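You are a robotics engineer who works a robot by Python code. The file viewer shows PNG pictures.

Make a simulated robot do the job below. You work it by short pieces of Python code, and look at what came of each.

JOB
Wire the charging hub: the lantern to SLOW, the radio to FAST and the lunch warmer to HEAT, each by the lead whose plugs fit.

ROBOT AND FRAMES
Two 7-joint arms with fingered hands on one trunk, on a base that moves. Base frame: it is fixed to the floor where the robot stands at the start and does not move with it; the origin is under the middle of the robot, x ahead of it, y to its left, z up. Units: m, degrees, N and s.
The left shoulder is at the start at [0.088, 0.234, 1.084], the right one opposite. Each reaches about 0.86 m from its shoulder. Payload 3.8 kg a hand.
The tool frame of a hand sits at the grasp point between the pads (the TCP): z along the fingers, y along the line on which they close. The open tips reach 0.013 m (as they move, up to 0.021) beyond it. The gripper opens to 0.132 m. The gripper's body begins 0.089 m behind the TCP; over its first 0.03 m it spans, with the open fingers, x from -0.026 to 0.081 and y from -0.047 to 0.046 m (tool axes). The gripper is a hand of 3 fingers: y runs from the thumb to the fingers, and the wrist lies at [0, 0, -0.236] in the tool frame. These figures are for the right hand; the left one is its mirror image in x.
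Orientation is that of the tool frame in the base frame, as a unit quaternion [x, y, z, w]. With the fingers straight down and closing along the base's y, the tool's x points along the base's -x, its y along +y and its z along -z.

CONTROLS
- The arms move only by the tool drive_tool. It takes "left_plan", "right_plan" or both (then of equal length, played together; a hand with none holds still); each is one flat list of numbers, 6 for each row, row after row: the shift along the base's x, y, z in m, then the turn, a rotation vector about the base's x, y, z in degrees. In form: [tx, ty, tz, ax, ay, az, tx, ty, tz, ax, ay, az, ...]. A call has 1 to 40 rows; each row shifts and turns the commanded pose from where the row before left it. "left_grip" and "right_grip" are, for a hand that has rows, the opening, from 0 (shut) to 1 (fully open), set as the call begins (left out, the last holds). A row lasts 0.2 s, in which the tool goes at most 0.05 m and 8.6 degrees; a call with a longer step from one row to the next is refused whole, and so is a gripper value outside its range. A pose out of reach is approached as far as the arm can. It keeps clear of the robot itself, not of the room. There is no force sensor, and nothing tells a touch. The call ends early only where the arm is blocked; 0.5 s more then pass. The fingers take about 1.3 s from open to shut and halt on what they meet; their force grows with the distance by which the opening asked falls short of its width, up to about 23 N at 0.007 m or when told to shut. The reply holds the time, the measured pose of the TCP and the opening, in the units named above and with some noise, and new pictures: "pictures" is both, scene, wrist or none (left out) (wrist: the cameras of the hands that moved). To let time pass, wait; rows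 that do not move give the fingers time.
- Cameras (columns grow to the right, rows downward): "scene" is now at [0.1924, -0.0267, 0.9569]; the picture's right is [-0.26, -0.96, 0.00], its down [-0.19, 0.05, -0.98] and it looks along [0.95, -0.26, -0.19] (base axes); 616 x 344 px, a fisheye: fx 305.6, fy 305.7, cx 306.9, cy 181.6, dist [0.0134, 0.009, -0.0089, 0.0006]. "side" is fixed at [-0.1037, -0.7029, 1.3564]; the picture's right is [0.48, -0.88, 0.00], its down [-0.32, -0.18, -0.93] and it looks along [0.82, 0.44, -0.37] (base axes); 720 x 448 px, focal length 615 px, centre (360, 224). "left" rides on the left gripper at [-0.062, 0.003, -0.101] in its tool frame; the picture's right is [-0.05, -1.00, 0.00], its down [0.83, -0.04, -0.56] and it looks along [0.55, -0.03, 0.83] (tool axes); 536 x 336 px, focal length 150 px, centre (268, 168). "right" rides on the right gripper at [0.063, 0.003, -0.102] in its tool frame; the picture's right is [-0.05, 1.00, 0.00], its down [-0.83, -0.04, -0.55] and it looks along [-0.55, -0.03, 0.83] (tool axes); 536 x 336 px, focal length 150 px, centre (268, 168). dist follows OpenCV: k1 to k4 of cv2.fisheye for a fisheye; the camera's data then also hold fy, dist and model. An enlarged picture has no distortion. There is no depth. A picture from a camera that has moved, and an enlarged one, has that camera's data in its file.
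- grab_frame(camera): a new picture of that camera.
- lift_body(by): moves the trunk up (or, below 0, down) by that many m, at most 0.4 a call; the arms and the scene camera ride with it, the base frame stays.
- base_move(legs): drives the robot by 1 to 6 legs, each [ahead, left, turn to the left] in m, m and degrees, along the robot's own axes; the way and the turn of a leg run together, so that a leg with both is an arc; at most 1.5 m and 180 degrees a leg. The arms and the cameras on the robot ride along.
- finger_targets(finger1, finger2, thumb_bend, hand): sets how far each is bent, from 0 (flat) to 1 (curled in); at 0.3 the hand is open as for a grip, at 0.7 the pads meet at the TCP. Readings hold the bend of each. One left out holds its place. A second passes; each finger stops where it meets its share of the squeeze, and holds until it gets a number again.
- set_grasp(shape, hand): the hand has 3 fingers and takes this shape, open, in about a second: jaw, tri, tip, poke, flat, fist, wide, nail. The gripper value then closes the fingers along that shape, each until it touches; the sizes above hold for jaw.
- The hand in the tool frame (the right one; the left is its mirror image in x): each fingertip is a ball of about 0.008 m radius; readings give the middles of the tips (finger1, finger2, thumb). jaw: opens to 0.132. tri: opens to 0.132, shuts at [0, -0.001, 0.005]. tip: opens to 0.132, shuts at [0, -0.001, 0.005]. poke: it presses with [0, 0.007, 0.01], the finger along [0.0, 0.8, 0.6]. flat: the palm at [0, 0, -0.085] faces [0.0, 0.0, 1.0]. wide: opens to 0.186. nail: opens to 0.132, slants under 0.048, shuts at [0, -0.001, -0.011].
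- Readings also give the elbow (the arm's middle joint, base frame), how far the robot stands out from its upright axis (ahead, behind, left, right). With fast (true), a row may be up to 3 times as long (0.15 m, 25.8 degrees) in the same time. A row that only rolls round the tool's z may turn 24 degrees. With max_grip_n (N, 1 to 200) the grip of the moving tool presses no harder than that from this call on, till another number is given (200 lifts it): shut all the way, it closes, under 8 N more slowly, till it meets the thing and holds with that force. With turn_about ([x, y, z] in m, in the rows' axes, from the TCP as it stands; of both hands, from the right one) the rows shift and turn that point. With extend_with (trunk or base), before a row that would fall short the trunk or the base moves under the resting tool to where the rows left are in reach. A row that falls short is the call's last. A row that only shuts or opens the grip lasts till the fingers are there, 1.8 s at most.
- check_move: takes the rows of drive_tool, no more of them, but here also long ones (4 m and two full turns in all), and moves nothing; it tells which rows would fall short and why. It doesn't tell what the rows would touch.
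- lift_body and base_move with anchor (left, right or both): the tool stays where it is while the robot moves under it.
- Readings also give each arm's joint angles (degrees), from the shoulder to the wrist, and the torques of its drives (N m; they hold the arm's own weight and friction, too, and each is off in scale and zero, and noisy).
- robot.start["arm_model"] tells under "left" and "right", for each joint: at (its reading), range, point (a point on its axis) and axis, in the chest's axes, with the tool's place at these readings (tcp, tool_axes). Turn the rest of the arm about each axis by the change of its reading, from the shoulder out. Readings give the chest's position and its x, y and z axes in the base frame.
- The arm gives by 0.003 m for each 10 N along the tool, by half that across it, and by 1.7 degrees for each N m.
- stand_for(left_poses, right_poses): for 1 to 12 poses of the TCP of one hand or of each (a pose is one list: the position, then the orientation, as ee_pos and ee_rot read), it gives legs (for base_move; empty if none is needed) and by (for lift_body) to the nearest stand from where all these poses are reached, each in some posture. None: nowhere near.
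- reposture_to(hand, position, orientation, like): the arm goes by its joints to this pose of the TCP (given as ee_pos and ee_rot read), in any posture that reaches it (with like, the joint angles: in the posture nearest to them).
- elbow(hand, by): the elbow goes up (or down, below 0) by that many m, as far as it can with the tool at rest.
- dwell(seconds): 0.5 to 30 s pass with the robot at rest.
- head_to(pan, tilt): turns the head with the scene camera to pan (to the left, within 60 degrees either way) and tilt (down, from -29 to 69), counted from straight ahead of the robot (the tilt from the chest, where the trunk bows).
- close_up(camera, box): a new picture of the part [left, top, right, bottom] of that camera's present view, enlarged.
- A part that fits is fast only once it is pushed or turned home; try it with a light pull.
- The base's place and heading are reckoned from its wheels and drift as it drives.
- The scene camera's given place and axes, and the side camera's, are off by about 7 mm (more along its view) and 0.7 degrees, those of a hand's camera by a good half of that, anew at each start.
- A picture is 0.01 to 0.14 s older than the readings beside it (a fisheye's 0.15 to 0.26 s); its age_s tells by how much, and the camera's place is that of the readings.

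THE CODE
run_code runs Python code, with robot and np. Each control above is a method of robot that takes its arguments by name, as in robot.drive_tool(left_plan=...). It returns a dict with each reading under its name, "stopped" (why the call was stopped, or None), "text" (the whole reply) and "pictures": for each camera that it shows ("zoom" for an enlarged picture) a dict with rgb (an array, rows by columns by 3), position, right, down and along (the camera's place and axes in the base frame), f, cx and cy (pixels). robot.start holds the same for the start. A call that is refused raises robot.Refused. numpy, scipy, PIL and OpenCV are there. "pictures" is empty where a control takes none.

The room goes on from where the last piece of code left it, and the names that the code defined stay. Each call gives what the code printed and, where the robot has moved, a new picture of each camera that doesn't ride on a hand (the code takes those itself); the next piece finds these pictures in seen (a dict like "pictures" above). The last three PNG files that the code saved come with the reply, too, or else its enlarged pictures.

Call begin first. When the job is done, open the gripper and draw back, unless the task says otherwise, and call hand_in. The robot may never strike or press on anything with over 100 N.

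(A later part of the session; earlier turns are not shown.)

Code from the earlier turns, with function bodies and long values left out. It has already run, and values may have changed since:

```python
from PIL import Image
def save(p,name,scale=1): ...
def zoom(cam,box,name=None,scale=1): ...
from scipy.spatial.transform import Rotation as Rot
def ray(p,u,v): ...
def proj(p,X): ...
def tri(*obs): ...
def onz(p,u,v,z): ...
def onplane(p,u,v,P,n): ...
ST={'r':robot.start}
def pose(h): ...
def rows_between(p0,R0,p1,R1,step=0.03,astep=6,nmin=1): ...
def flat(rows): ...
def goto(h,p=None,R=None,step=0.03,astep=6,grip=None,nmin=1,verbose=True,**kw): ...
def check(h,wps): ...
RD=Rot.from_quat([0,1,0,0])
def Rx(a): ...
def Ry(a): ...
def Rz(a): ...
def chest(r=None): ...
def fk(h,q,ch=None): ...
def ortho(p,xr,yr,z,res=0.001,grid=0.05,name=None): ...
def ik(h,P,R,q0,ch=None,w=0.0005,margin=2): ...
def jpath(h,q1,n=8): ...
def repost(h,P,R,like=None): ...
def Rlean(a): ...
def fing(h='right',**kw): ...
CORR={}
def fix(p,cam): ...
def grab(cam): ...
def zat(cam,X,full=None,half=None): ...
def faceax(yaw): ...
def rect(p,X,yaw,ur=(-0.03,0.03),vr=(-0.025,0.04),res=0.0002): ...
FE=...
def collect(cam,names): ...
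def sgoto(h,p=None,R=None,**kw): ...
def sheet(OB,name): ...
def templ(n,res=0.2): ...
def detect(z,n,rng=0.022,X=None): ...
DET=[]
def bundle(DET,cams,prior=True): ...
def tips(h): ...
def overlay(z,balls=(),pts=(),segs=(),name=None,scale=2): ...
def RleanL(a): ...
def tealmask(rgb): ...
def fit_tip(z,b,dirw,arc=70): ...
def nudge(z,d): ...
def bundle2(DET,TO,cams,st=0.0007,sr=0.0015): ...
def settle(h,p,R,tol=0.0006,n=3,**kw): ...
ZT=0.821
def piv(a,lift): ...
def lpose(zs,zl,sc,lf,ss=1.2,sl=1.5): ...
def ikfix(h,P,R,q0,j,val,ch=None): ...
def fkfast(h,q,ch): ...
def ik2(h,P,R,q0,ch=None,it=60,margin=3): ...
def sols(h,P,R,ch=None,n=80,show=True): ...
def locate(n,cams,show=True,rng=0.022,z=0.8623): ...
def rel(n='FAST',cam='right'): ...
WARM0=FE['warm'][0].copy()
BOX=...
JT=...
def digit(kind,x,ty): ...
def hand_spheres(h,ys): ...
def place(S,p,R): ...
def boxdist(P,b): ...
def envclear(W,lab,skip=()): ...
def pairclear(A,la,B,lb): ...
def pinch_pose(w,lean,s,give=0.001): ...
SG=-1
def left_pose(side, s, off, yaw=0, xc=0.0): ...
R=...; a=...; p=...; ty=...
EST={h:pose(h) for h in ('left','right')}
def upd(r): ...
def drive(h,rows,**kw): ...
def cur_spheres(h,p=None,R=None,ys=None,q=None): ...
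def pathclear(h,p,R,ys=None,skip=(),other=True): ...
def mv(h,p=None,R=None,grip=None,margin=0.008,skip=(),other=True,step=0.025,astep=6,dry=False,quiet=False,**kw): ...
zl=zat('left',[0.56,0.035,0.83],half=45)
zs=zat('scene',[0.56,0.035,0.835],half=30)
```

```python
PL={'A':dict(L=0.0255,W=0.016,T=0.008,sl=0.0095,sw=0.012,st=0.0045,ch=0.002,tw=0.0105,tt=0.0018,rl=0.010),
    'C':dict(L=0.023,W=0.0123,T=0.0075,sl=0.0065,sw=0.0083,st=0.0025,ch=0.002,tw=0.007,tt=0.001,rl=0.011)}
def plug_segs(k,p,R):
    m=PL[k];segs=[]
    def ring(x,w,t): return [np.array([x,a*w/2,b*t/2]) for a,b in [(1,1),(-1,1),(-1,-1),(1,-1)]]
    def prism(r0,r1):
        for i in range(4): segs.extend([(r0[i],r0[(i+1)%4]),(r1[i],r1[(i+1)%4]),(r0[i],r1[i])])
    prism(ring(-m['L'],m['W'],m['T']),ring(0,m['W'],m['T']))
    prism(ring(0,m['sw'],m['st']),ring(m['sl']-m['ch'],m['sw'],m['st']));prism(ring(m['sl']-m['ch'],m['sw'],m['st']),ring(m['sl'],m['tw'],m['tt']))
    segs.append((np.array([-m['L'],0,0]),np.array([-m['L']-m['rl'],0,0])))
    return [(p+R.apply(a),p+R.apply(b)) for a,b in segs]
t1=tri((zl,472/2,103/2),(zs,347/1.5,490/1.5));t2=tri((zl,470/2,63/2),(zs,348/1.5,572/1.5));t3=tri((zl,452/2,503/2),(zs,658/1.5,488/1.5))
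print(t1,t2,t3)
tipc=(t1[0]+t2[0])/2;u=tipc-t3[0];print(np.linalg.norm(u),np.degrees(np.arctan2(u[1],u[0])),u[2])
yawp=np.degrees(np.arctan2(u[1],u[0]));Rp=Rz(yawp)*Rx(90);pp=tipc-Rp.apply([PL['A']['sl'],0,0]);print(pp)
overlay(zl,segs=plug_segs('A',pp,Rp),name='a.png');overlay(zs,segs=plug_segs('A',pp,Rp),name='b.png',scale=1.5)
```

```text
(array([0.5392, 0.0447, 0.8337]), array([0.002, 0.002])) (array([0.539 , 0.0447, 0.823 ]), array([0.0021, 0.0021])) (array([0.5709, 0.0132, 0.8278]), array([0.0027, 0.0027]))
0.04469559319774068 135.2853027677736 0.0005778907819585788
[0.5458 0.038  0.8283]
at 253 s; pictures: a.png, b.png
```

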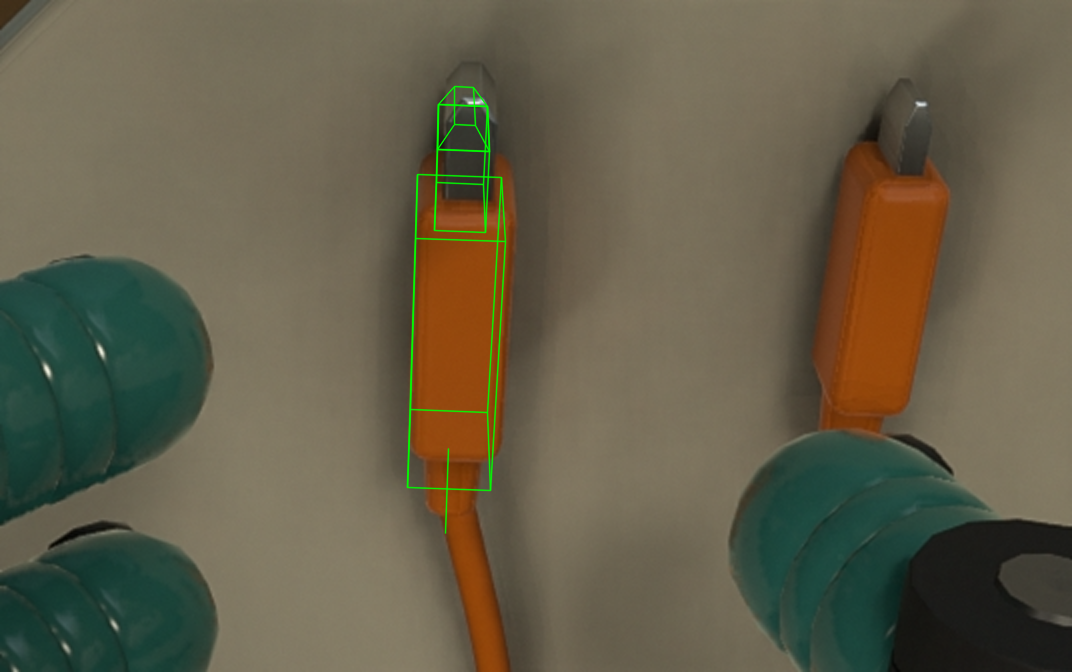

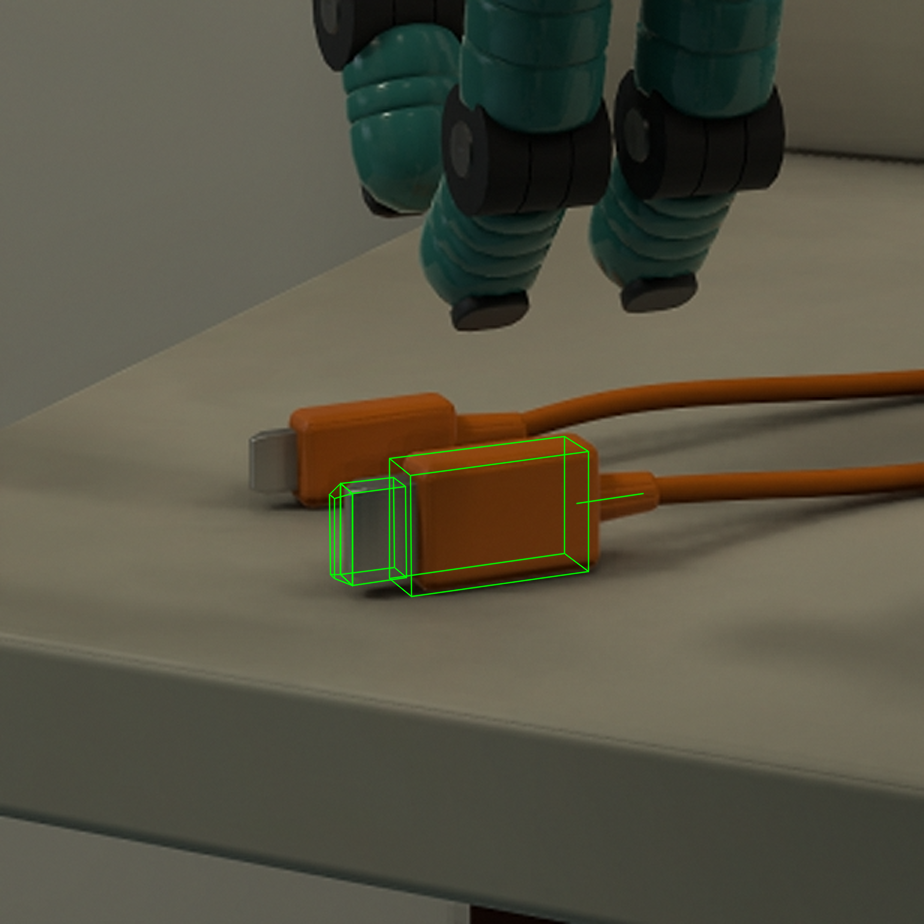

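```python
a=onz(zl,472/2,103/2,ZT+0.0133);b=onz(zl,457/2,459/2,ZT+0.0155);u=a-b;yawp=np.degrees(np.arctan2(u[1],u[0]));print(a,b,yawp,np.linalg.norm(u[:2]))
pp=np.array([a[0],a[1],ZT+0.008])-Rz(yawp).apply([0.0095,0,0]);Rp=Rz(yawp)*Rx(90)
def pick_pose(pp,yawp,s,h):
    return np.array([*(pp+Rz(yawp).apply([s,0,0]))[:2],ZT+h+0.0047]),Rz(yawp)*RD
Pp,Rk=pick_pose(pp,yawp,-0.009,0.0095)
r=mv('left',Pp+[0,0,0.006],Rk,grip=0.2,margin=0.003,step=0.01);r=upd(robot.dwell(seconds=0.5))
print(r['left_joint torques'])
zl=zat('left',pp,half=45);overlay(zl,tips('left'),segs=plug_segs('A',pp,Rp),name='a.png')
zs=zat('scene',pp,half=30);save(zs,'b.png',1.5)
```

```text
[0.5379 0.0466 0.8343] [0.562  0.0229 0.8365] 135.5044040540433 0.03380641937518962
left [0.5507 0.0337 0.843 ] err [-0.4  0.1  1.8] [ 0.1 -0.  -0.1] open 0.0254 q [125, 60, -105, 79, -70, 72, 86] {'table': (7, 'f1', 1.0)}
[17.22, 1.93, 4.25, -2.36, 0.07, -0.08, -0.17]
at 255 s; pictures: scene, side, a.png, b.png
```

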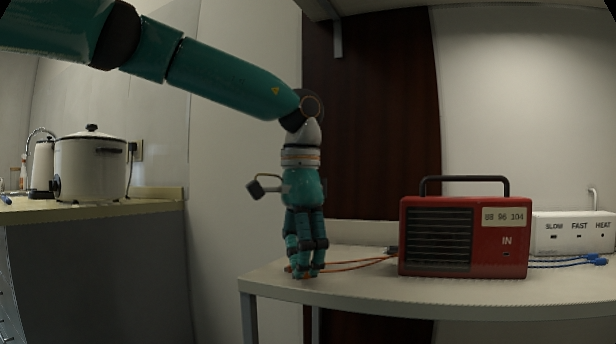

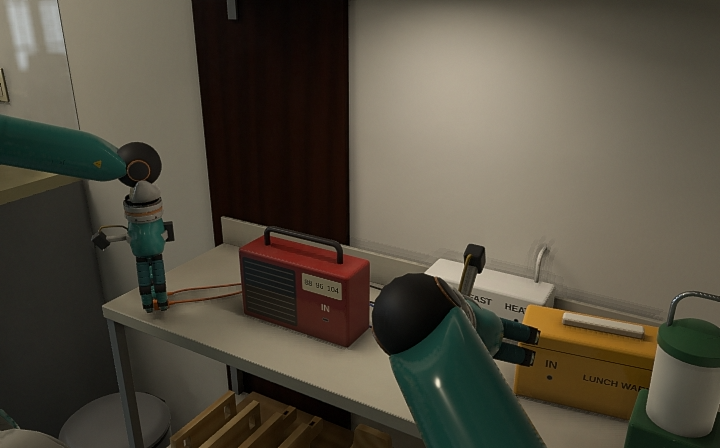

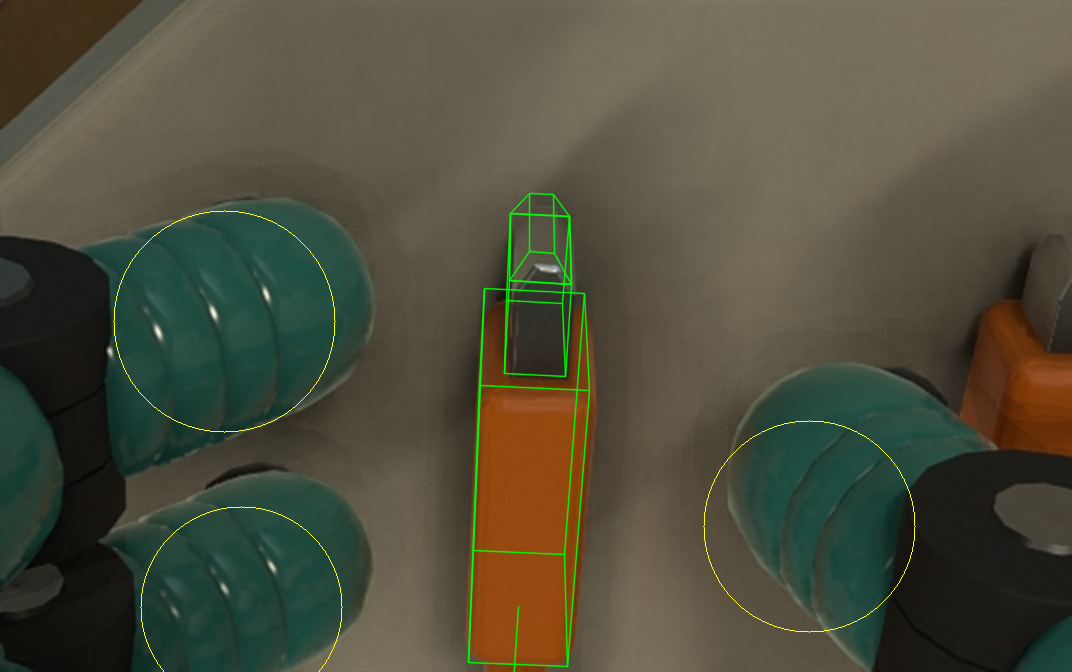

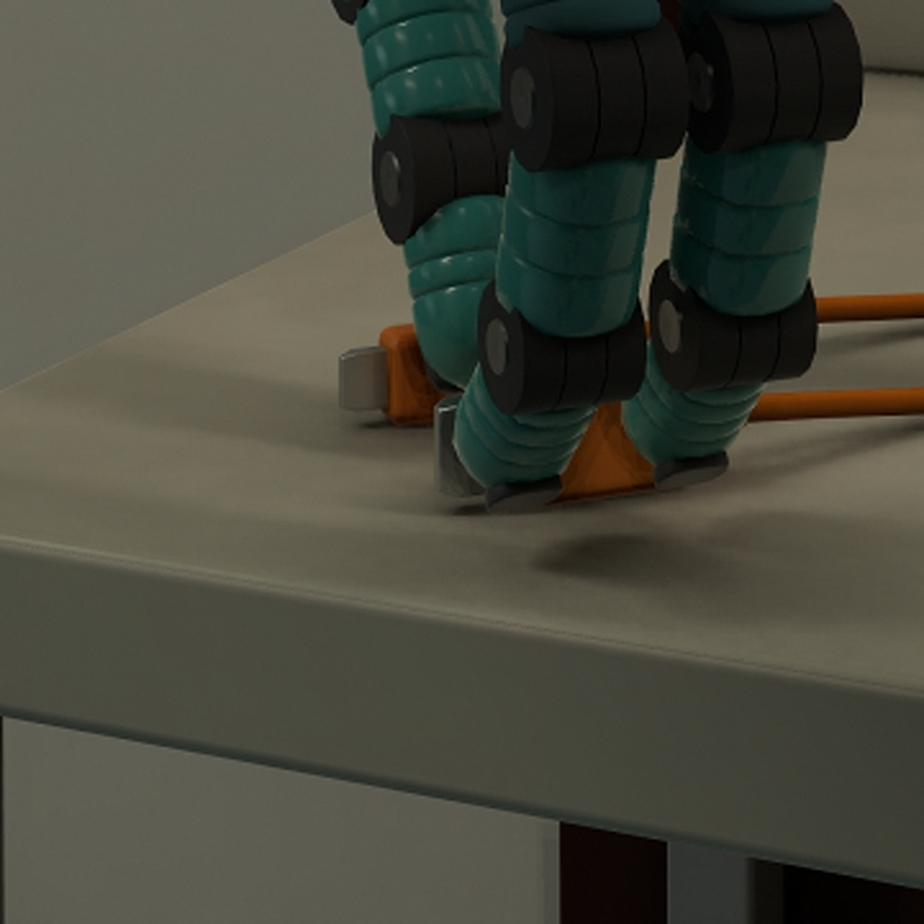

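```python
def cam_in_tool(z,pr):
    p,R=pr;M=np.stack([z['raw'][k] for k in ('right','down','along')],1)
    return (R.inv().apply(z['raw']['position']-p)*1000).round(2),(R.inv().as_matrix()@M)[:,2].round(4)
print(cam_in_tool(zl,pose('left')))
for i in range(6):
    r=drive('left',[[0,0,0.003*(1 if i%2==0 else -1),0,0,0]],pictures='wrist');f=fix(r['pictures']['left'],'left');g=grab('left');z=zat('left',pp,g)
    print(pose('left')[0],cam_in_tool(f,pose('left')),cam_in_tool(g,pose('left'))[0],cam_in_tool(z,pose('left'))[0],z['raw']['position'])
print(robot.grab_frame(camera='left').keys())
save(z,'a.png')
```

```text
(array([-63.03,   2.02, -99.46]), array([ 0.5552, -0.0299,  0.8312]))
[0.5496 0.0351 0.8441] (array([ -61.41,    3.09, -101.06]), array([ 0.554 , -0.0287,  0.832 ])) [ -61.41    3.09 -101.06] [ -61.41    3.09 -101.06] [0.5036 0.0758 0.9452]
[0.5521 0.0343 0.8431] (array([ -63.46,    3.71, -100.16]), array([ 0.555 , -0.0301,  0.8313])) [ -63.46    3.71 -100.16] [ -63.46    3.71 -100.16] [0.5042 0.076  0.9433]
[0.5511 0.0332 0.8448] (array([ -62.32,    2.45, -101.16]), array([ 0.5541, -0.0276,  0.8319])) [ -62.32    2.45 -101.16] [ -62.32    2.45 -101.16] [0.5049 0.075  0.946 ]
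[0.5507 0.0329 0.8428] (array([ -63.6 ,    2.58, -100.76]), array([ 0.5545, -0.0294,  0.8316])) [ -63.6     2.58 -100.76] [ -63.6     2.58 -100.76] [0.5035 0.0755 0.9436]
[0.5509 0.0343 0.844 ] (array([ -62.97,    4.21, -101.26]), array([ 0.5549, -0.0274,  0.8314])) [ -62.97    4.21 -101.26] [ -62.97    4.21 -101.26] [0.503  0.0753 0.9453]
[0.5502 0.0342 0.8407] (array([ -61.7 ,    4.36, -100.26]), array([ 0.5557, -0.0279,  0.8309])) [ -61.7     4.36 -100.26] [ -61.7     4.36 -100.26] [0.5031 0.0742 0.941 ]
dict_keys(['stopped', 'text', 'taken', 'pictures'])
at 258 s; pictures: scene, side, a.png
```

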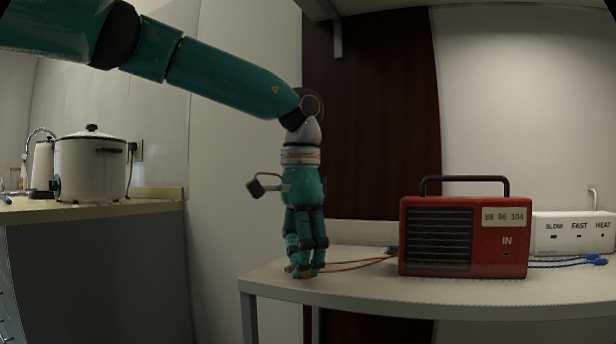

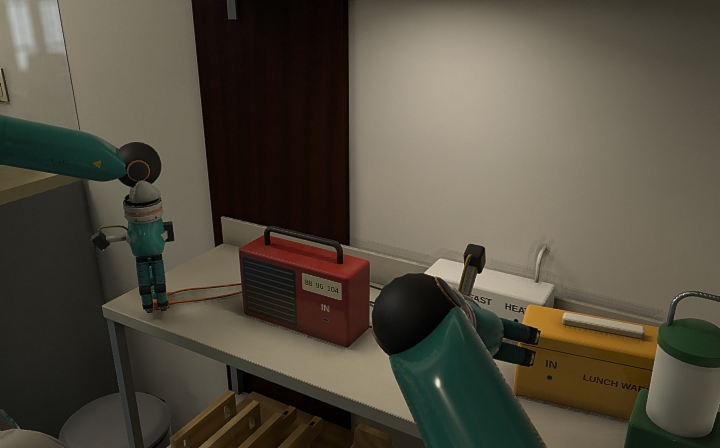

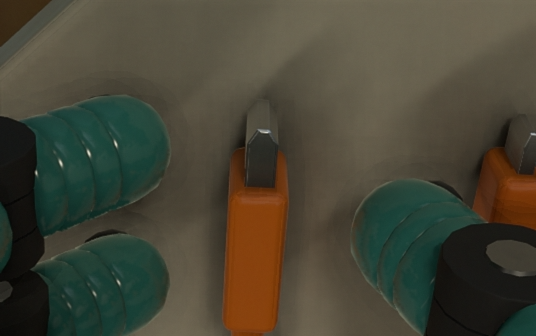

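```python
def mount(h):
    m=1 if h=='right' else -1
    al=np.array([-0.5546*m,-0.0285,0.8316]);al/=np.linalg.norm(al);rt=np.array([-0.0513,0.9987*m,0.0]);rt-=al*(rt@al);rt/=np.linalg.norm(rt)
    return dict(position=np.array([0.0625*m,0.003,-0.1012]),right=rt,down=np.cross(al,rt),along=al)
def intool(z):
    q=dict(z);q['raw']=mount(z['cam']);return fix(q,z['cam'])
def atpose(z,p,R):
    q=dict(z);m=mount(z['cam']);q['raw']={k:R.apply(m[k])+(p if k=='position' else 0) for k in m};return fix(q,z['cam'])
def tool_from_cam(z):
    m=mount(z['cam']);M=np.stack([z['raw'][k] for k in ('right','down','along')],1);N=np.stack([m[k] for k in ('right','down','along')],1)
    U,_,Vt=np.linalg.svd(M@N.T);R=Rot.from_matrix(U@Vt);return z['raw']['position']-R.apply(m['position']),R
def zt(h,X,half=45):
    f=dict(rgb=np.zeros((336,536,3),np.uint8),f=150.5,cx=268.,cy=168.,raw=mount(h),**mount(h));f=fix(f,h)
    u,v=proj(f,X);hv=half*336/536
    return fix(zoom(h,[round(u-half),round(v-hv),round(u+half),round(v+hv)]),h)
r=mv('left',Pp+[0,0,0.035],Rk,margin=0.003)
TO=[]
for h in ['left','right']:
    for g in [0.1,0.2,0.3,0.45,0.6]:
        drive(h,[[0]*6],**{h+'_grip':g});upd(robot.dwell(seconds=0.7))
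        T=np.array(ST['r'][h+'_fingertips']);T[:,0]=np.array([0.012,-0.012,0])*(1 if h=='right' else -1);T[:,2]=[0.0052,0.0052,0.0039]
        for k in ([0,2]):
            z=intool(zt(h,T[k]));dirw=np.array([0.5*(1 if h=='right' else -1),-1 if k==0 else 1,0.3])
            f=fit_tip(z,T[k],dirw)
            if f is None: print('none');continue
            print(h,g,k,((f[0]-T[k])*1000).round(1),round(f[1],2),end=' | ')
            TO.append((h,z,T[k].copy(),proj(z,f[0])))
    print()
FEsave={n:[FE[n][0].copy(),FE[n][1]] for n in FE}
P=bundle2(DET,TO,['right','left','scene'],st=0.0007,sr=0.0015)
```

```text
left [0.5523 0.0328 0.8699] err [ 1.2 -0.8 -0.3] [-0.  -0.  -0.1] open 0.0254 q [129, 60, -106, 79, -68, 75, 85] {'table': (7, 'f2', 0.0)}
left 0.1 0 [-0.8 -0.1  0.4] 0.2 | left 0.1 2 [-1.4 -0.3  0.8] 0.1 | left 0.2 0 [-0.9  0.1  0.4] 0.21 | left 0.2 2 [-1.5 -0.7  0.8] 0.15 | left 0.3 0 [-0.8 -0.4  0.5] 0.24 | left 0.3 2 [-1.6 -1.8  0.5] 0.21 | left 0.45 0 [-1.2  0.8  0.4] 0.22 | left 0.45 2 [-1.6 -1.2  0.6] 0.21 | left 0.6 0 [-1.1 -0.   0.6] 0.13 | left 0.6 2 [-1.5 -1.   0.5] 0.23 | 
right 0.1 0 [-0.3 -0.1 -0.1] 0.24 | right 0.1 2 [ 0.9 -0.6  0.4] 0.09 | right 0.2 0 [-0.3  0.1 -0.2] 0.18 | right 0.2 2 [ 1.  -0.6  0.5] 0.15 | right 0.3 0 [-0.3 -0.2 -0.1] 0.2 | right 0.3 2 [1.  0.2 0.7] 0.15 | right 0.45 0 [-0.3 -0.1 -0.1] 0.21 | right 0.45 2 [ 1.1 -0.1  0.6] 0.15 | right 0.6 0 [-0.4 -0.6  0. ] 0.18 | right 0.6 2 [ 1.3 -1.4  0.2] 0.2 | 
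right dt mm [-0.4604 -0.7712 -9.6675] dr deg [-0.2115  1.3057  0.3851] sd [0.948  0.5139 1.905 ] [0.1664 0.1746 0.1481]
left dt mm [ -0.8039  -2.4878 -13.0713] dr deg [0.7365 0.5021 0.3905] sd [0.8244 0.6739 1.7919] [0.2086 0.214  0.1917]
scene dt mm [  8.1505   4.4581 -17.0226] dr deg [0.2728 0.2675 0.1982] sd [2.472  2.8037 3.4321] [0.2321 0.2246 0.1761]
rms mm 31.753649920588277 tips [[-1.8, 1.6], [-2.4, 1.9], [-1.5, 1.7], [-3.0, 1.9], [-2.0, 1.7], [-4.3, 1.7], [-0.7, 2.1], [-3.8, 1.7], [-1.5, 2.2], [-3.8, 1.5], [-4.2, 0.4], [-3.2, 1.5], [-4.5, 0.4], [-3.2, 1.6], [-4.2, 0.3], [-3.9, 1.7], [-4.5, 0.4], [-3.6, 1.7], [-4.2, 0.4], [-2.0, 1.7]]
FAST [ 0.7346 -0.4935  0.8629]
HEAT [ 0.7297 -0.5533  0.8649]
SLOW [ 0.7378 -0.4338  0.8618]
lant [ 0.5832 -0.5592  0.8457]
radio [ 0.6009 -0.29    0.8589]
warm [ 0.6213 -0.6138  0.8653]
0 [ 0.3 -3.8  1.9] [-0.23  0.04 -0.12]
1 [-0.9 -4.5  1.1] [-0.11 -0.04 -0.1 ]
2 [ 0.2 -4.9 -1.8] [-0.05  0.22 -0.12]
3 [ 2.4 -7.3  0.7] [-0.28 -0.01 -0.01]
4 [ 0.7 -6.2  0.1] [-0.09 -0.02 -0.09]
5 [-2.9 -7.6  1.3] [ 0.02  0.05 -0.07]
6 [-1.5 -6.4 -0.3] [-0.1   0.11 -0.16]
10 [-2.5 -1.2  0.1] [-0.05  0.15 -0.3 ]
11 [-2.2 -3.3  0.6] [-0.11  0.02 -0.07]
12 [ 1.7 -6.4  0.7] [-0.25 -0.06 -0.13]
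13 [-0.5 -7.2 -0.3] [-0.25 -0.01 -0.14]
14 [-1.4 -3.8  1. ] [-0.09  0.05 -0.15]
20 [-0.3 -1.6  0.1] [-0.18  0.04 -0.11]
21 [ 0.3 -5.4  0.6] [-0.25  0.08 -0.25]
22 [-2.8  3.2 -0.2] [ 0.24 -0.12 -0.01]
23 [-1.6  0.9 -1.8] [ 0.14  0.04 -0.  ]
at 275 s; pictures: scene, side, 666_zoom.png, 669_zoom.png, 670_zoom.png
```

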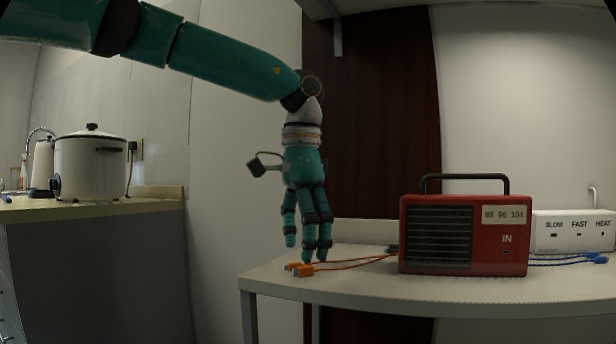

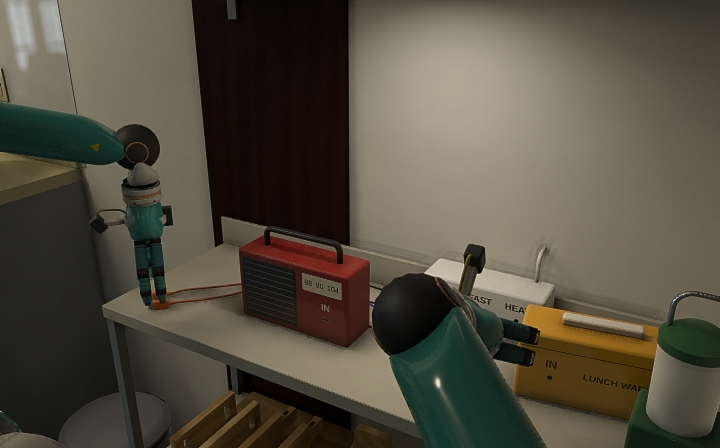

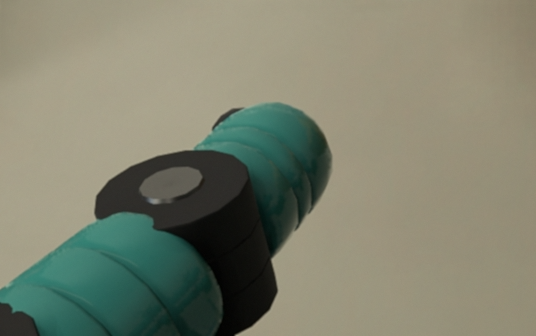

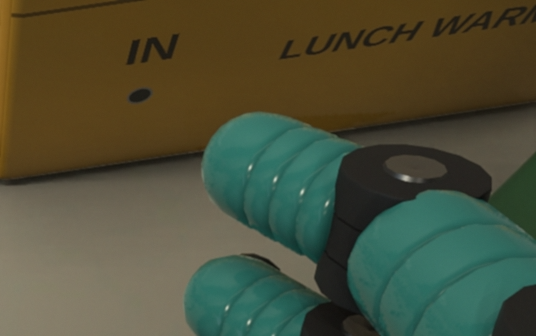

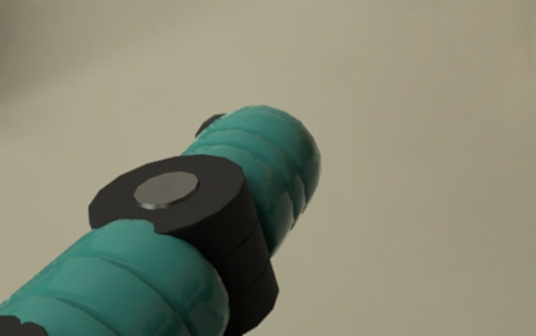

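```python
CORR['right']=np.r_[np.array([-2.77,0.48,-7.9])/1000,np.radians([0.158,0.541,0.312])]
CORR['left']=np.r_[np.array([-0.62,-2.64,-11.55])/1000,np.radians([0.512,-0.336,-0.1375])]
CORR['scene']=np.r_[np.array([3.96,2.99,-5.48])/1000,np.radians([-0.013,-0.358,0.21])]
FE['lant'][0]=np.array([0.5533,-0.4341,0.8625]);FE['warm'][0]=WARM0.copy();LANT0=FE['lant'][0].copy()
P=bundle2(DET,TO,['right','left','scene'],st=0.0007,sr=0.0015)
for n in ('lant','warm'): FE[n]=FEsave[n]
for n in ('SLOW','FAST','HEAT','radio'): FE[n][0]=P[n].copy()
```

```text
right dt mm [-2.5786  0.8096 -7.3731] dr deg [0.1547 0.5442 0.2621] sd [0.3152 0.3203 0.6397] [0.0899 0.0943 0.0816]
left dt mm [-1.1578 -1.1738 -9.8475] dr deg [ 0.6443 -0.2857 -0.1557] sd [0.3336 0.3544 0.6596] [0.1139 0.0975 0.0889]
scene dt mm [ 4.2186  3.8855 -5.8579] dr deg [-0.0209 -0.392   0.1881] sd [0.7646 1.0235 0.785 ] [0.0995 0.0919 0.1039]
rms mm 0.041280991237596355 tips [[0.2, -0.5], [0.3, 0.4], [0.3, -0.4], [-0.1, 0.5], [-0.4, -0.4], [-1.2, 0.4], [0.7, -0.1], [-0.5, 0.4], [-0.2, -0.1], [-0.1, 0.3], [-0.0, -0.7], [0.5, 0.6], [-0.2, -0.7], [0.4, 0.7], [0.2, -0.8], [-0.4, 0.8], [0.1, -0.7], [-0.2, 0.8], [0.7, -0.7], [1.3, 0.8]]
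FAST [ 0.7355 -0.4792  0.8613]
HEAT [ 0.7333 -0.5392  0.8614]
SLOW [ 0.7377 -0.4193  0.8611]
lant [ 0.5533 -0.4343  0.8615]
radio [ 0.598  -0.279   0.8612]
warm [ 0.625  -0.5999  0.8615]
0 [0.1 0.  0.2] [ 0.01  0.01 -0.04]
1 [-0.2  0.5  0.6] [-0.01 -0.   -0.01]
2 [ 0.5  0.2 -0.9] [0.05 0.01 0.02]
3 [0.2 0.3 0. ] [ 0.03 -0.05 -0.04]
4 [ 0.2  0.3 -0.9] [ 0.03  0.03 -0.03]
5 [-1.1 -0.3  0.5] [-0.01 -0.01  0.03]
6 [ 0.4  0.3 -0.2] [-0.02  0.    0.04]
10 [-0.6 -0.7 -0.1] [-0.03  0.06 -0.03]
11 [ 0.5 -0.1 -0. ] [ 0.05 -0.03  0.04]
12 [ 0.3 -0.4  0.3] [-0.04 -0.04 -0.01]
13 [-0.3 -0.1  0.7] [-0.08 -0.02 -0.01]
14 [ 0.   0.1 -0.2] [0.03 0.01 0.01]
20 [-0.1 -0.1 -0. ] [-0.01 -0.01  0.01]
21 [-0.1 -0.2  0.1] [-0.03 -0.01 -0.02]
22 [-0.1  0.2 -0.1] [0.02 0.02 0.01]
23 [ 0.  -0.1 -0.2] [0.02 0.01 0.01]
at 275 s; pictures: none, as the robot has not moved
```

```python
ZT=0.8205;ZS=0.8613
r=drive('left',[[0]*6],left_grip=0.2)
r=mv('left',[Pp[0],Pp[1],0.8355],Rk,margin=-0.002,step=0.008);r=upd(robot.dwell(seconds=0.5));print(r['left_joint torques'],r['left_fingertips'])
zl=intool(zt('left',[0,0,0.005]))
RpT=Rot.from_matrix(np.array([[-1,0,0],[0,0,-1],[0,-1,0.]]).T)  # plug x=-tool x, plug y(wide)=-tool z
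print(np.linalg.det(RpT.as_matrix()))
overlay(zl,ST['r']['left_fingertips'],segs=plug_segs('A',np.array([-0.009,0,0.007]),RpT),name='a.png')
zs=zat('scene',pp,half=30);save(zs,'b.png',1.5)
```

```text
left [0.5525 0.0346 0.8354] err [ 1.4  1.  -0.1] [ 0.1  0.1 -0.1] open 0.0268 q [126, 60, -106, 79, -69, 71, 86] {'table': (2, 'f1', 1.0)}
[17.13, 2.93, 4.32, -2.24, 0.08, -0.06, -0.12] [[-0.0122, 0.0214, 0.0045], [0.0122, 0.0209, 0.0051], [0.0005, -0.0223, 0.0032]]
0.9999999999999993
at 279 s; pictures: scene, side, a.png, b.png
```

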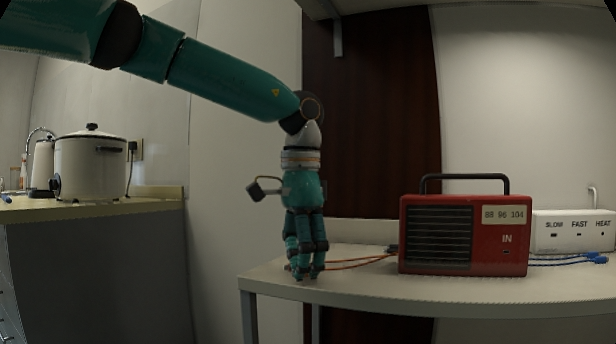

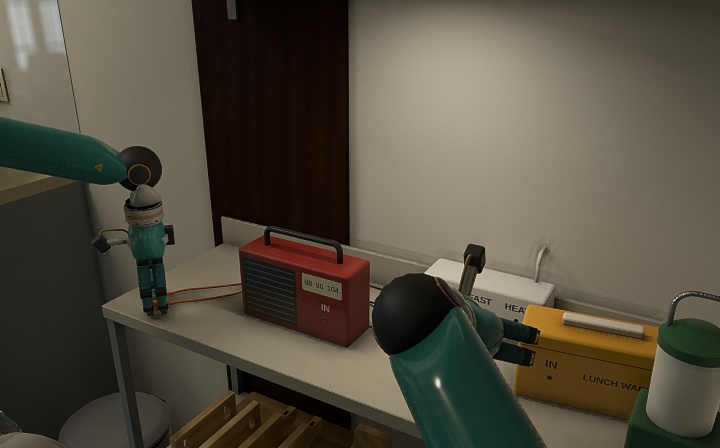

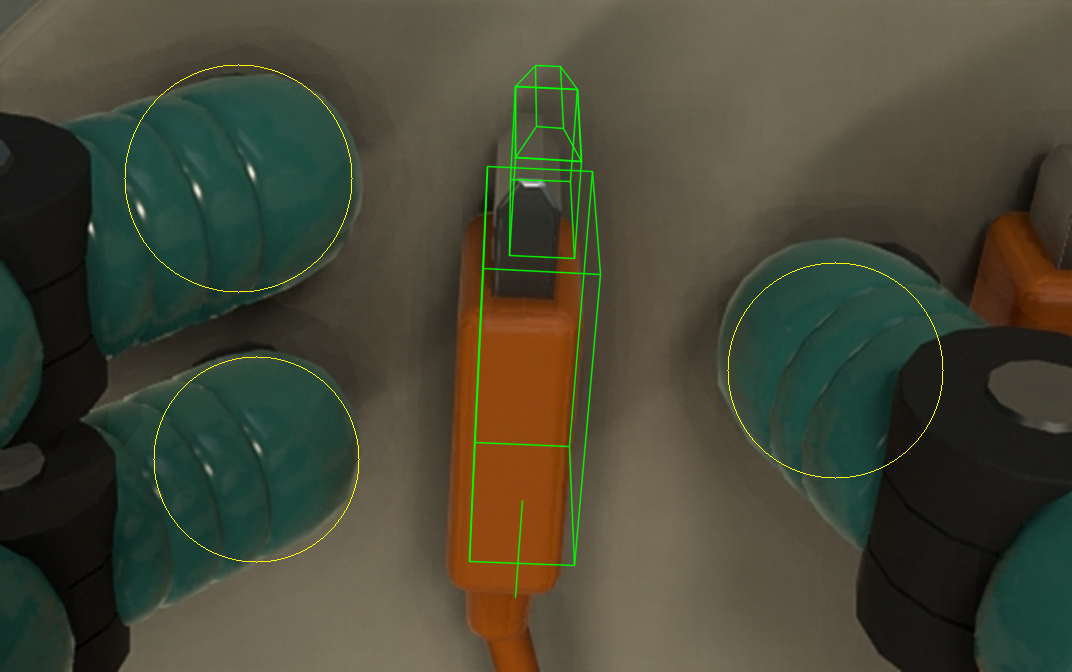

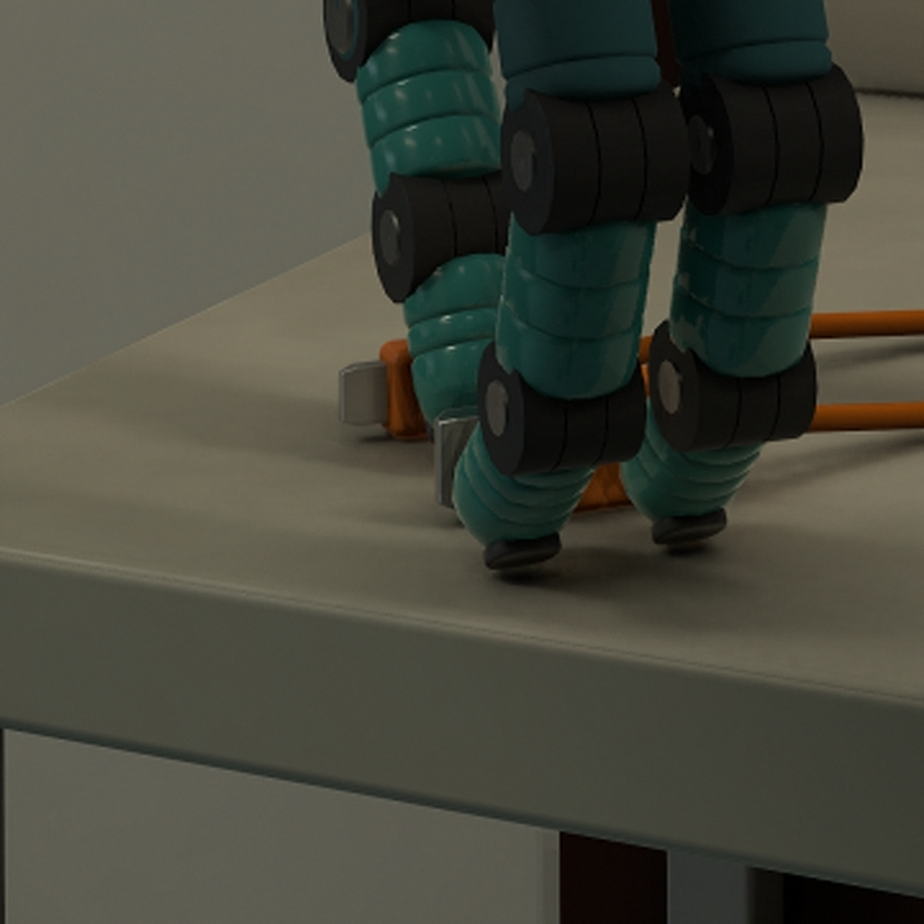

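```python
def step_tool(h,d,**kw):
    return drive(h,[list(EST[h][1].apply(d))+[0,0,0]],**kw)
r=step_tool('left',[0.0035,0.0018,0])
r=drive('left',[[0]*6],left_grip=0.11)
r=drive('left',[[0]*6],left_grip=0.0,max_grip_n=12);r=upd(robot.dwell(seconds=0.7));print(r['left_opening'],r['left_fingertips'])
zl=intool(zt('left',[0,0,0.005]));a=overlay(zl,r['left_fingertips'],segs=plug_segs('A',np.array([-0.009,0,0.007]),RpT),scale=1.5)
r=drive('left',[[0,0,0.008,0,0,0]]*4);print(r['left_opening'],r['left_fingertips'])
zl=intool(zt('left',[0,0,0.005]));b=overlay(zl,r['left_fingertips'],segs=plug_segs('A',np.array([-0.009,0,0.007]),RpT),scale=1.5)
Image.fromarray(np.hstack([a,b])).save('a.png')
zs=zat('scene',pose('left')[0],half=40);save(zs,'b.png',1.5)
```

```text
0.0063 [[-0.0114, 0.0099, 0.0055], [0.0117, 0.0101, 0.0051], [0.0006, -0.0112, 0.0035]]
0.0063 [[-0.0114, 0.0099, 0.0055], [0.0117, 0.0101, 0.0051], [0.0006, -0.0112, 0.0035]]
at 283 s; pictures: scene, side, a.png, b.png
```

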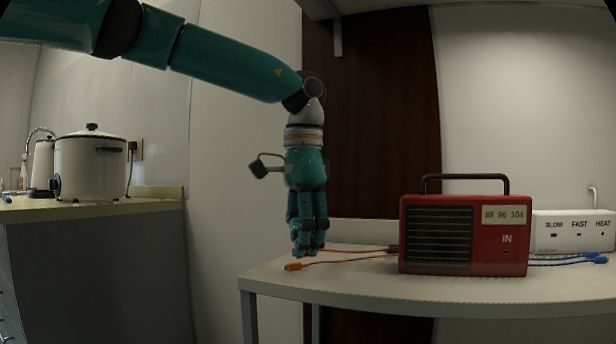

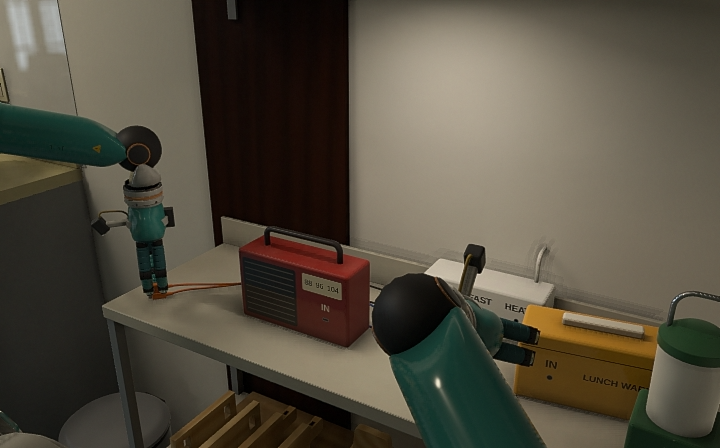

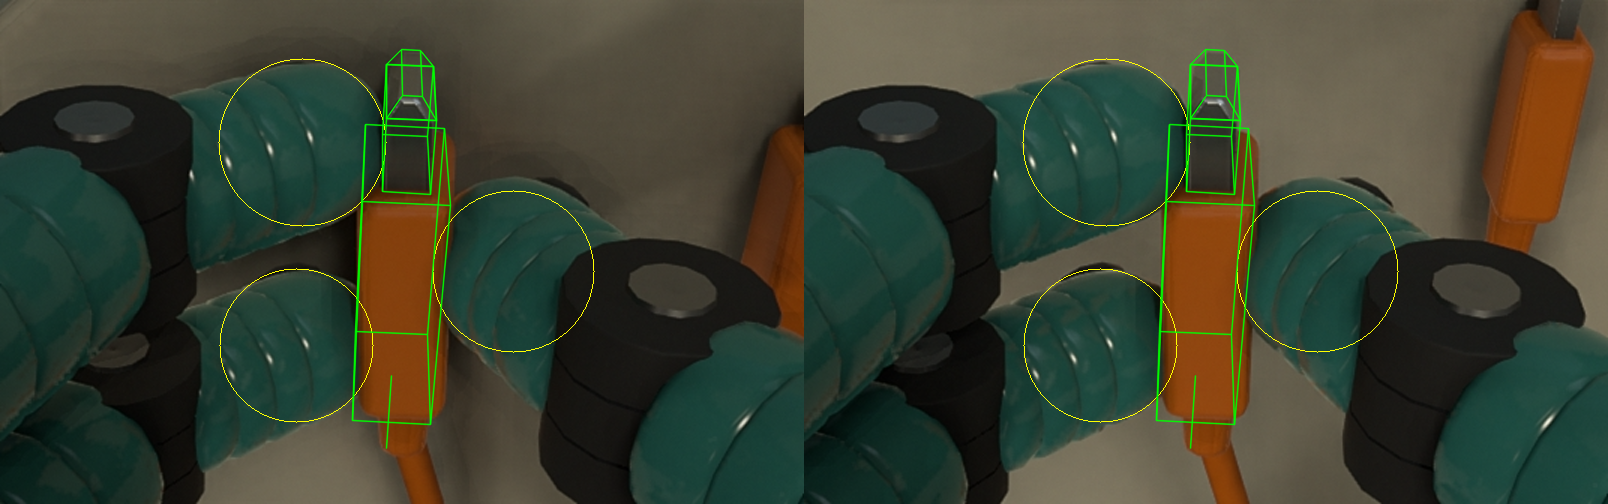

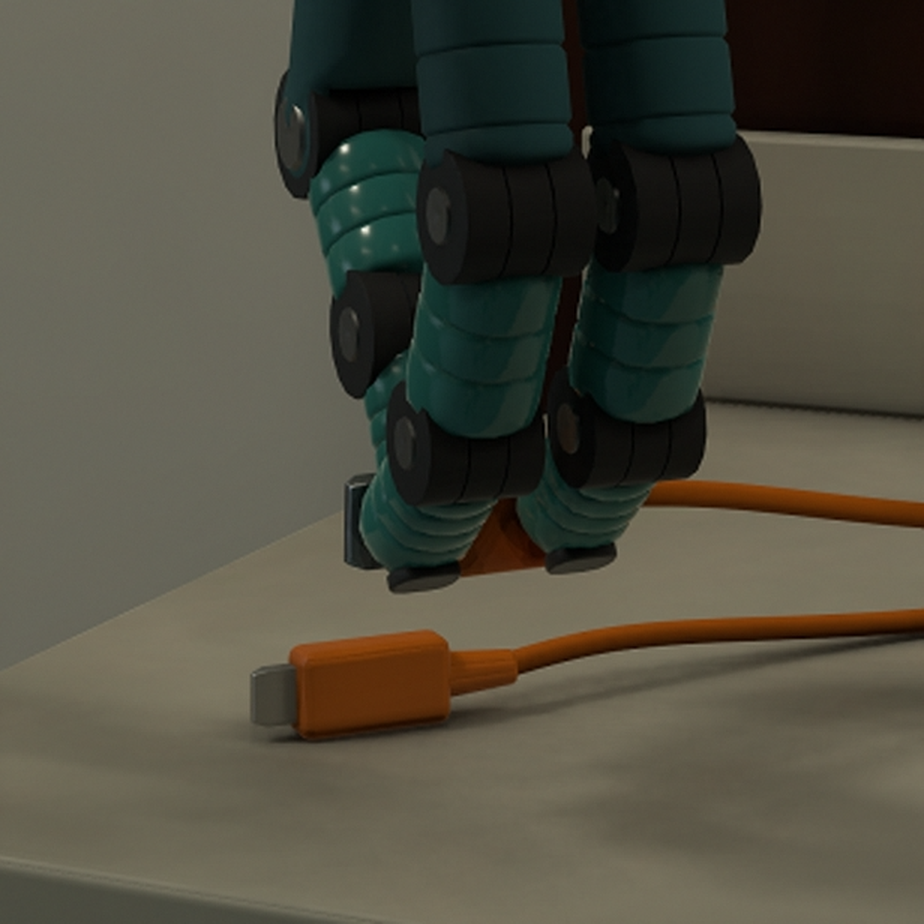

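```python
ppT=np.array([-0.009,-0.0005,0.007])
def tool_for_plug(P,Rp,pT,RT):
    R=Rp*RT.inv();return np.array(P)-R.apply(pT),R
r=mv('right',[0.47,-0.58,0.99],Rz(20)*Rlean(60),grip=0.25)
r=mv('left',[0.56,-0.03,0.91],Rz(110)*RD)
r=mv('left',[0.545,-0.12,0.93],Rz(85)*Rx(25)*Rx(0)*RD if False else Rz(85)*RD)
r=upd(robot.head_to(pan=5,tilt=-5))
p=grab('left');save(p,'a.png',1.5)
```

```text
right [ 0.4699 -0.5805  0.9892] err [-0.1 -0.5 -0.8] [ 0.4 -0.   0.2] open 0.0335 q [7, 74, 40, 122, -99, 54, -84] {}
left [ 0.5608 -0.0289  0.9077] err [ 0.8  1.1 -2.3] [-0.2 -0.  -0. ] open 0.0067 q [130, 53, -100, 73, -67, 81, 64] {}
left [ 0.5437 -0.1197  0.9294] err [-1.3  0.3 -0.6] [-0.1  0.2  0.1] open 0.0066 q [130, 42, -95, 69, -68, 84, 47] {'radio': (13, 'th', 0.86)}
at 289 s; pictures: scene, side, a.png
```

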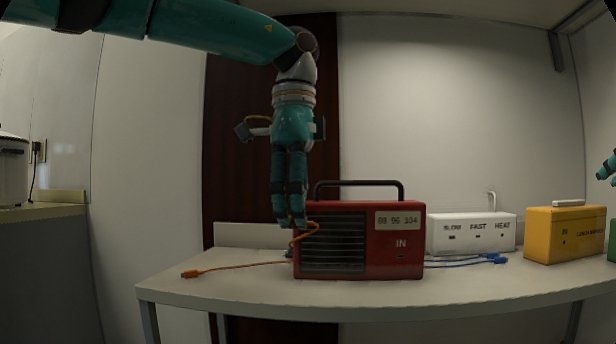

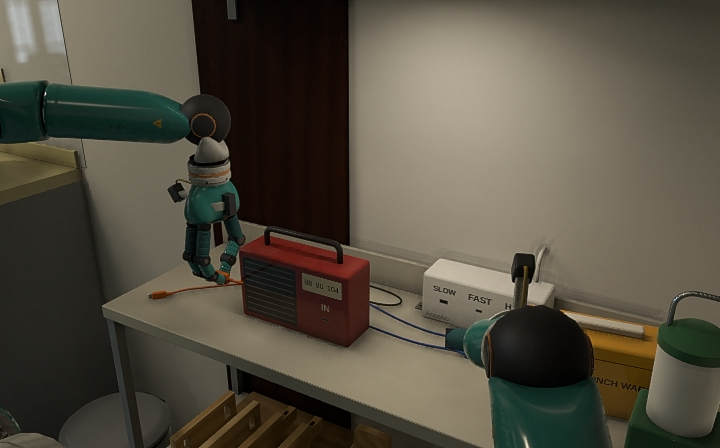

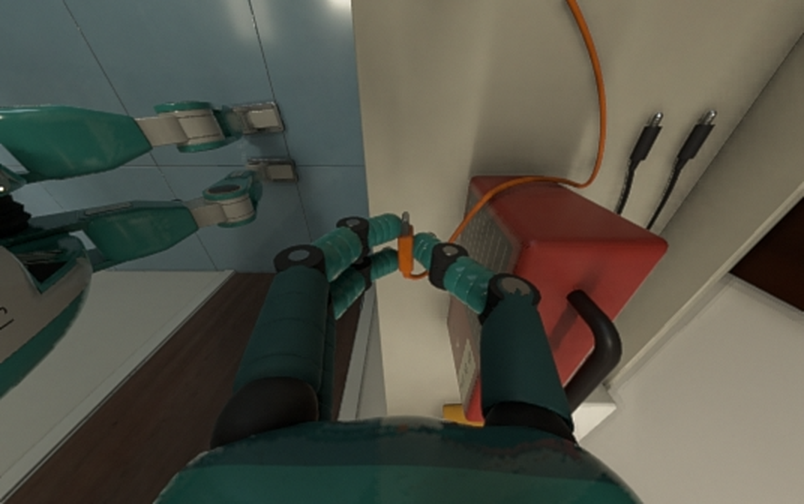

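```python
def plugR(yaw,roll): return Rz(yaw)*Rx(roll)
print((tool_for_plug([0,0,0],plugR(85,90),ppT,RpT)[1]*EST['left'][1].inv()).magnitude())
P_,R_=tool_for_plug([0.53,-0.24,0.94],plugR(55,45),ppT,RpT);r=mv('left',P_,R_)
save(robot.grab_frame(camera='scene')['pictures']['scene'],'b.png',1.5)
PH=np.array([0.575,-0.41,0.93]);RHp=plugR(28,0)
P_,R_=tool_for_plug([0.545,-0.35,0.935],plugR(35,10),ppT,RpT);r=mv('left',P_,R_)
P_,R_=tool_for_plug(PH,RHp,ppT,RpT);r=mv('left',P_,R_)
r=upd(robot.head_to(pan=-15,tilt=-5))
p=grab('left');save(p,'a.png',1.5)
```

```text
0.0013733094748791333
left [ 0.5198 -0.2449  0.9462] err [-0.7 -0.6  1.6] [-0.2 -0.1 -0.3] open 0.0064 q [130, 49, -96, 110, -121, 49, 74] {'radio': (16, 'th', 0.0)}
left [ 0.5336 -0.348   0.9367] err [-0.   1.4  1. ] [ 0.1 -0.1 -0.1] open 0.0064 q [84, 34, -56, 102, -164, 32, 48] {}
NOT MOVED left {'radio': (5, 'cam', 1.0)} every row is in reach
Traceback (most recent call last):
  File "code67", line 7, in <module>
    P_,R_=tool_for_plug(PH,RHp,ppT,RpT);r=mv('left',P_,R_)
                                          ~~^^^^^^^^^^^^^^
  File "code58", line 51, in mv
    raise RuntimeError('move not made')
RuntimeError: move not made
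at 293 s; pictures: scene, side, b.png
```

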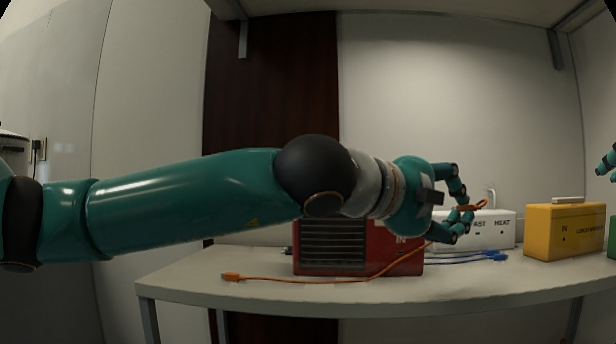

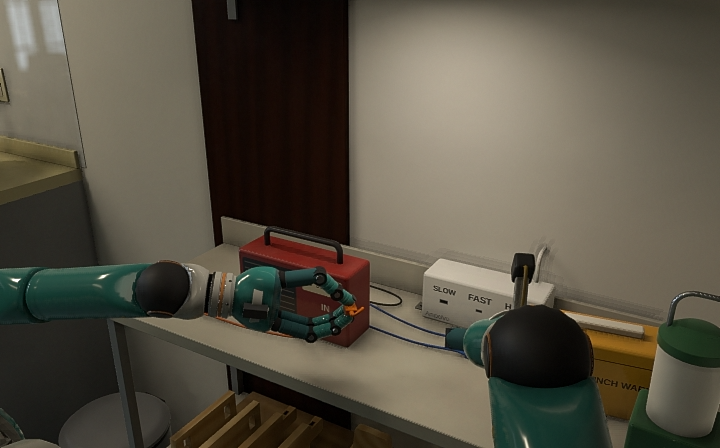

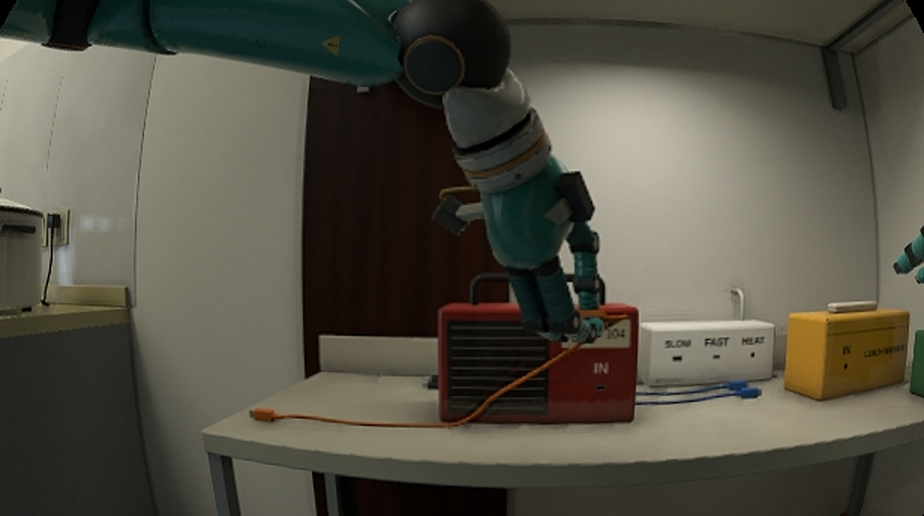

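```python
PH=np.array([0.56,-0.40,0.955]);RHp=plugR(35,15)
P_,R_=tool_for_plug(PH,RHp,ppT,RpT);r=mv('left',P_,R_)
LEAN=60
def right_target(PH,RHp,k,s,back=0.0,lean=None):
    p,R,ty,a=pinch_pose(PL[k]['W'],lean or LEAN,s,0.0005);R=RHp*R;return PH+RHp.apply(p)+R.apply([0,0,-back]),R
Pr,Rr=right_target(PH,RHp,'A',-0.015,0.05)
print(check('right',[(Pr,Rr),right_target(PH,RHp,'A',-0.015)]))
r=mv('right',Pr,Rr)
r=upd(robot.head_to(pan=-25,tilt=-15))
zr=zat('right',PH,half=80);save(zr,'a.png',2)
zl=zat('left',PH,half=90);save(zl,'b.png',2)
zs=zat('scene',PH,half=60);save(zs,'c.png',1.4)
```

```text
left [ 0.5465 -0.399   0.9559] err [-2.2  0.5 -0.4] [ 0.1  0.3 -0.1] open 0.0063 q [93, 27, -58, 93, -153, 37, 44] {}
every row is in reach
right fingertips at the last pose, as now bent (base frame): [[0.56, -0.427, 0.945], [0.542, -0.423, 0.929], [0.535, -0.388, 0.965]]
right [ 0.5074 -0.4387  0.9767] err [-1.4  1.5 -0.6] [ 0.1 -0.  -0.1] open 0.0324 q [36, 80, 6, 117, -86, 47, -59] {}
at 297 s; pictures: scene, side, a.png, b.png, c.png
```

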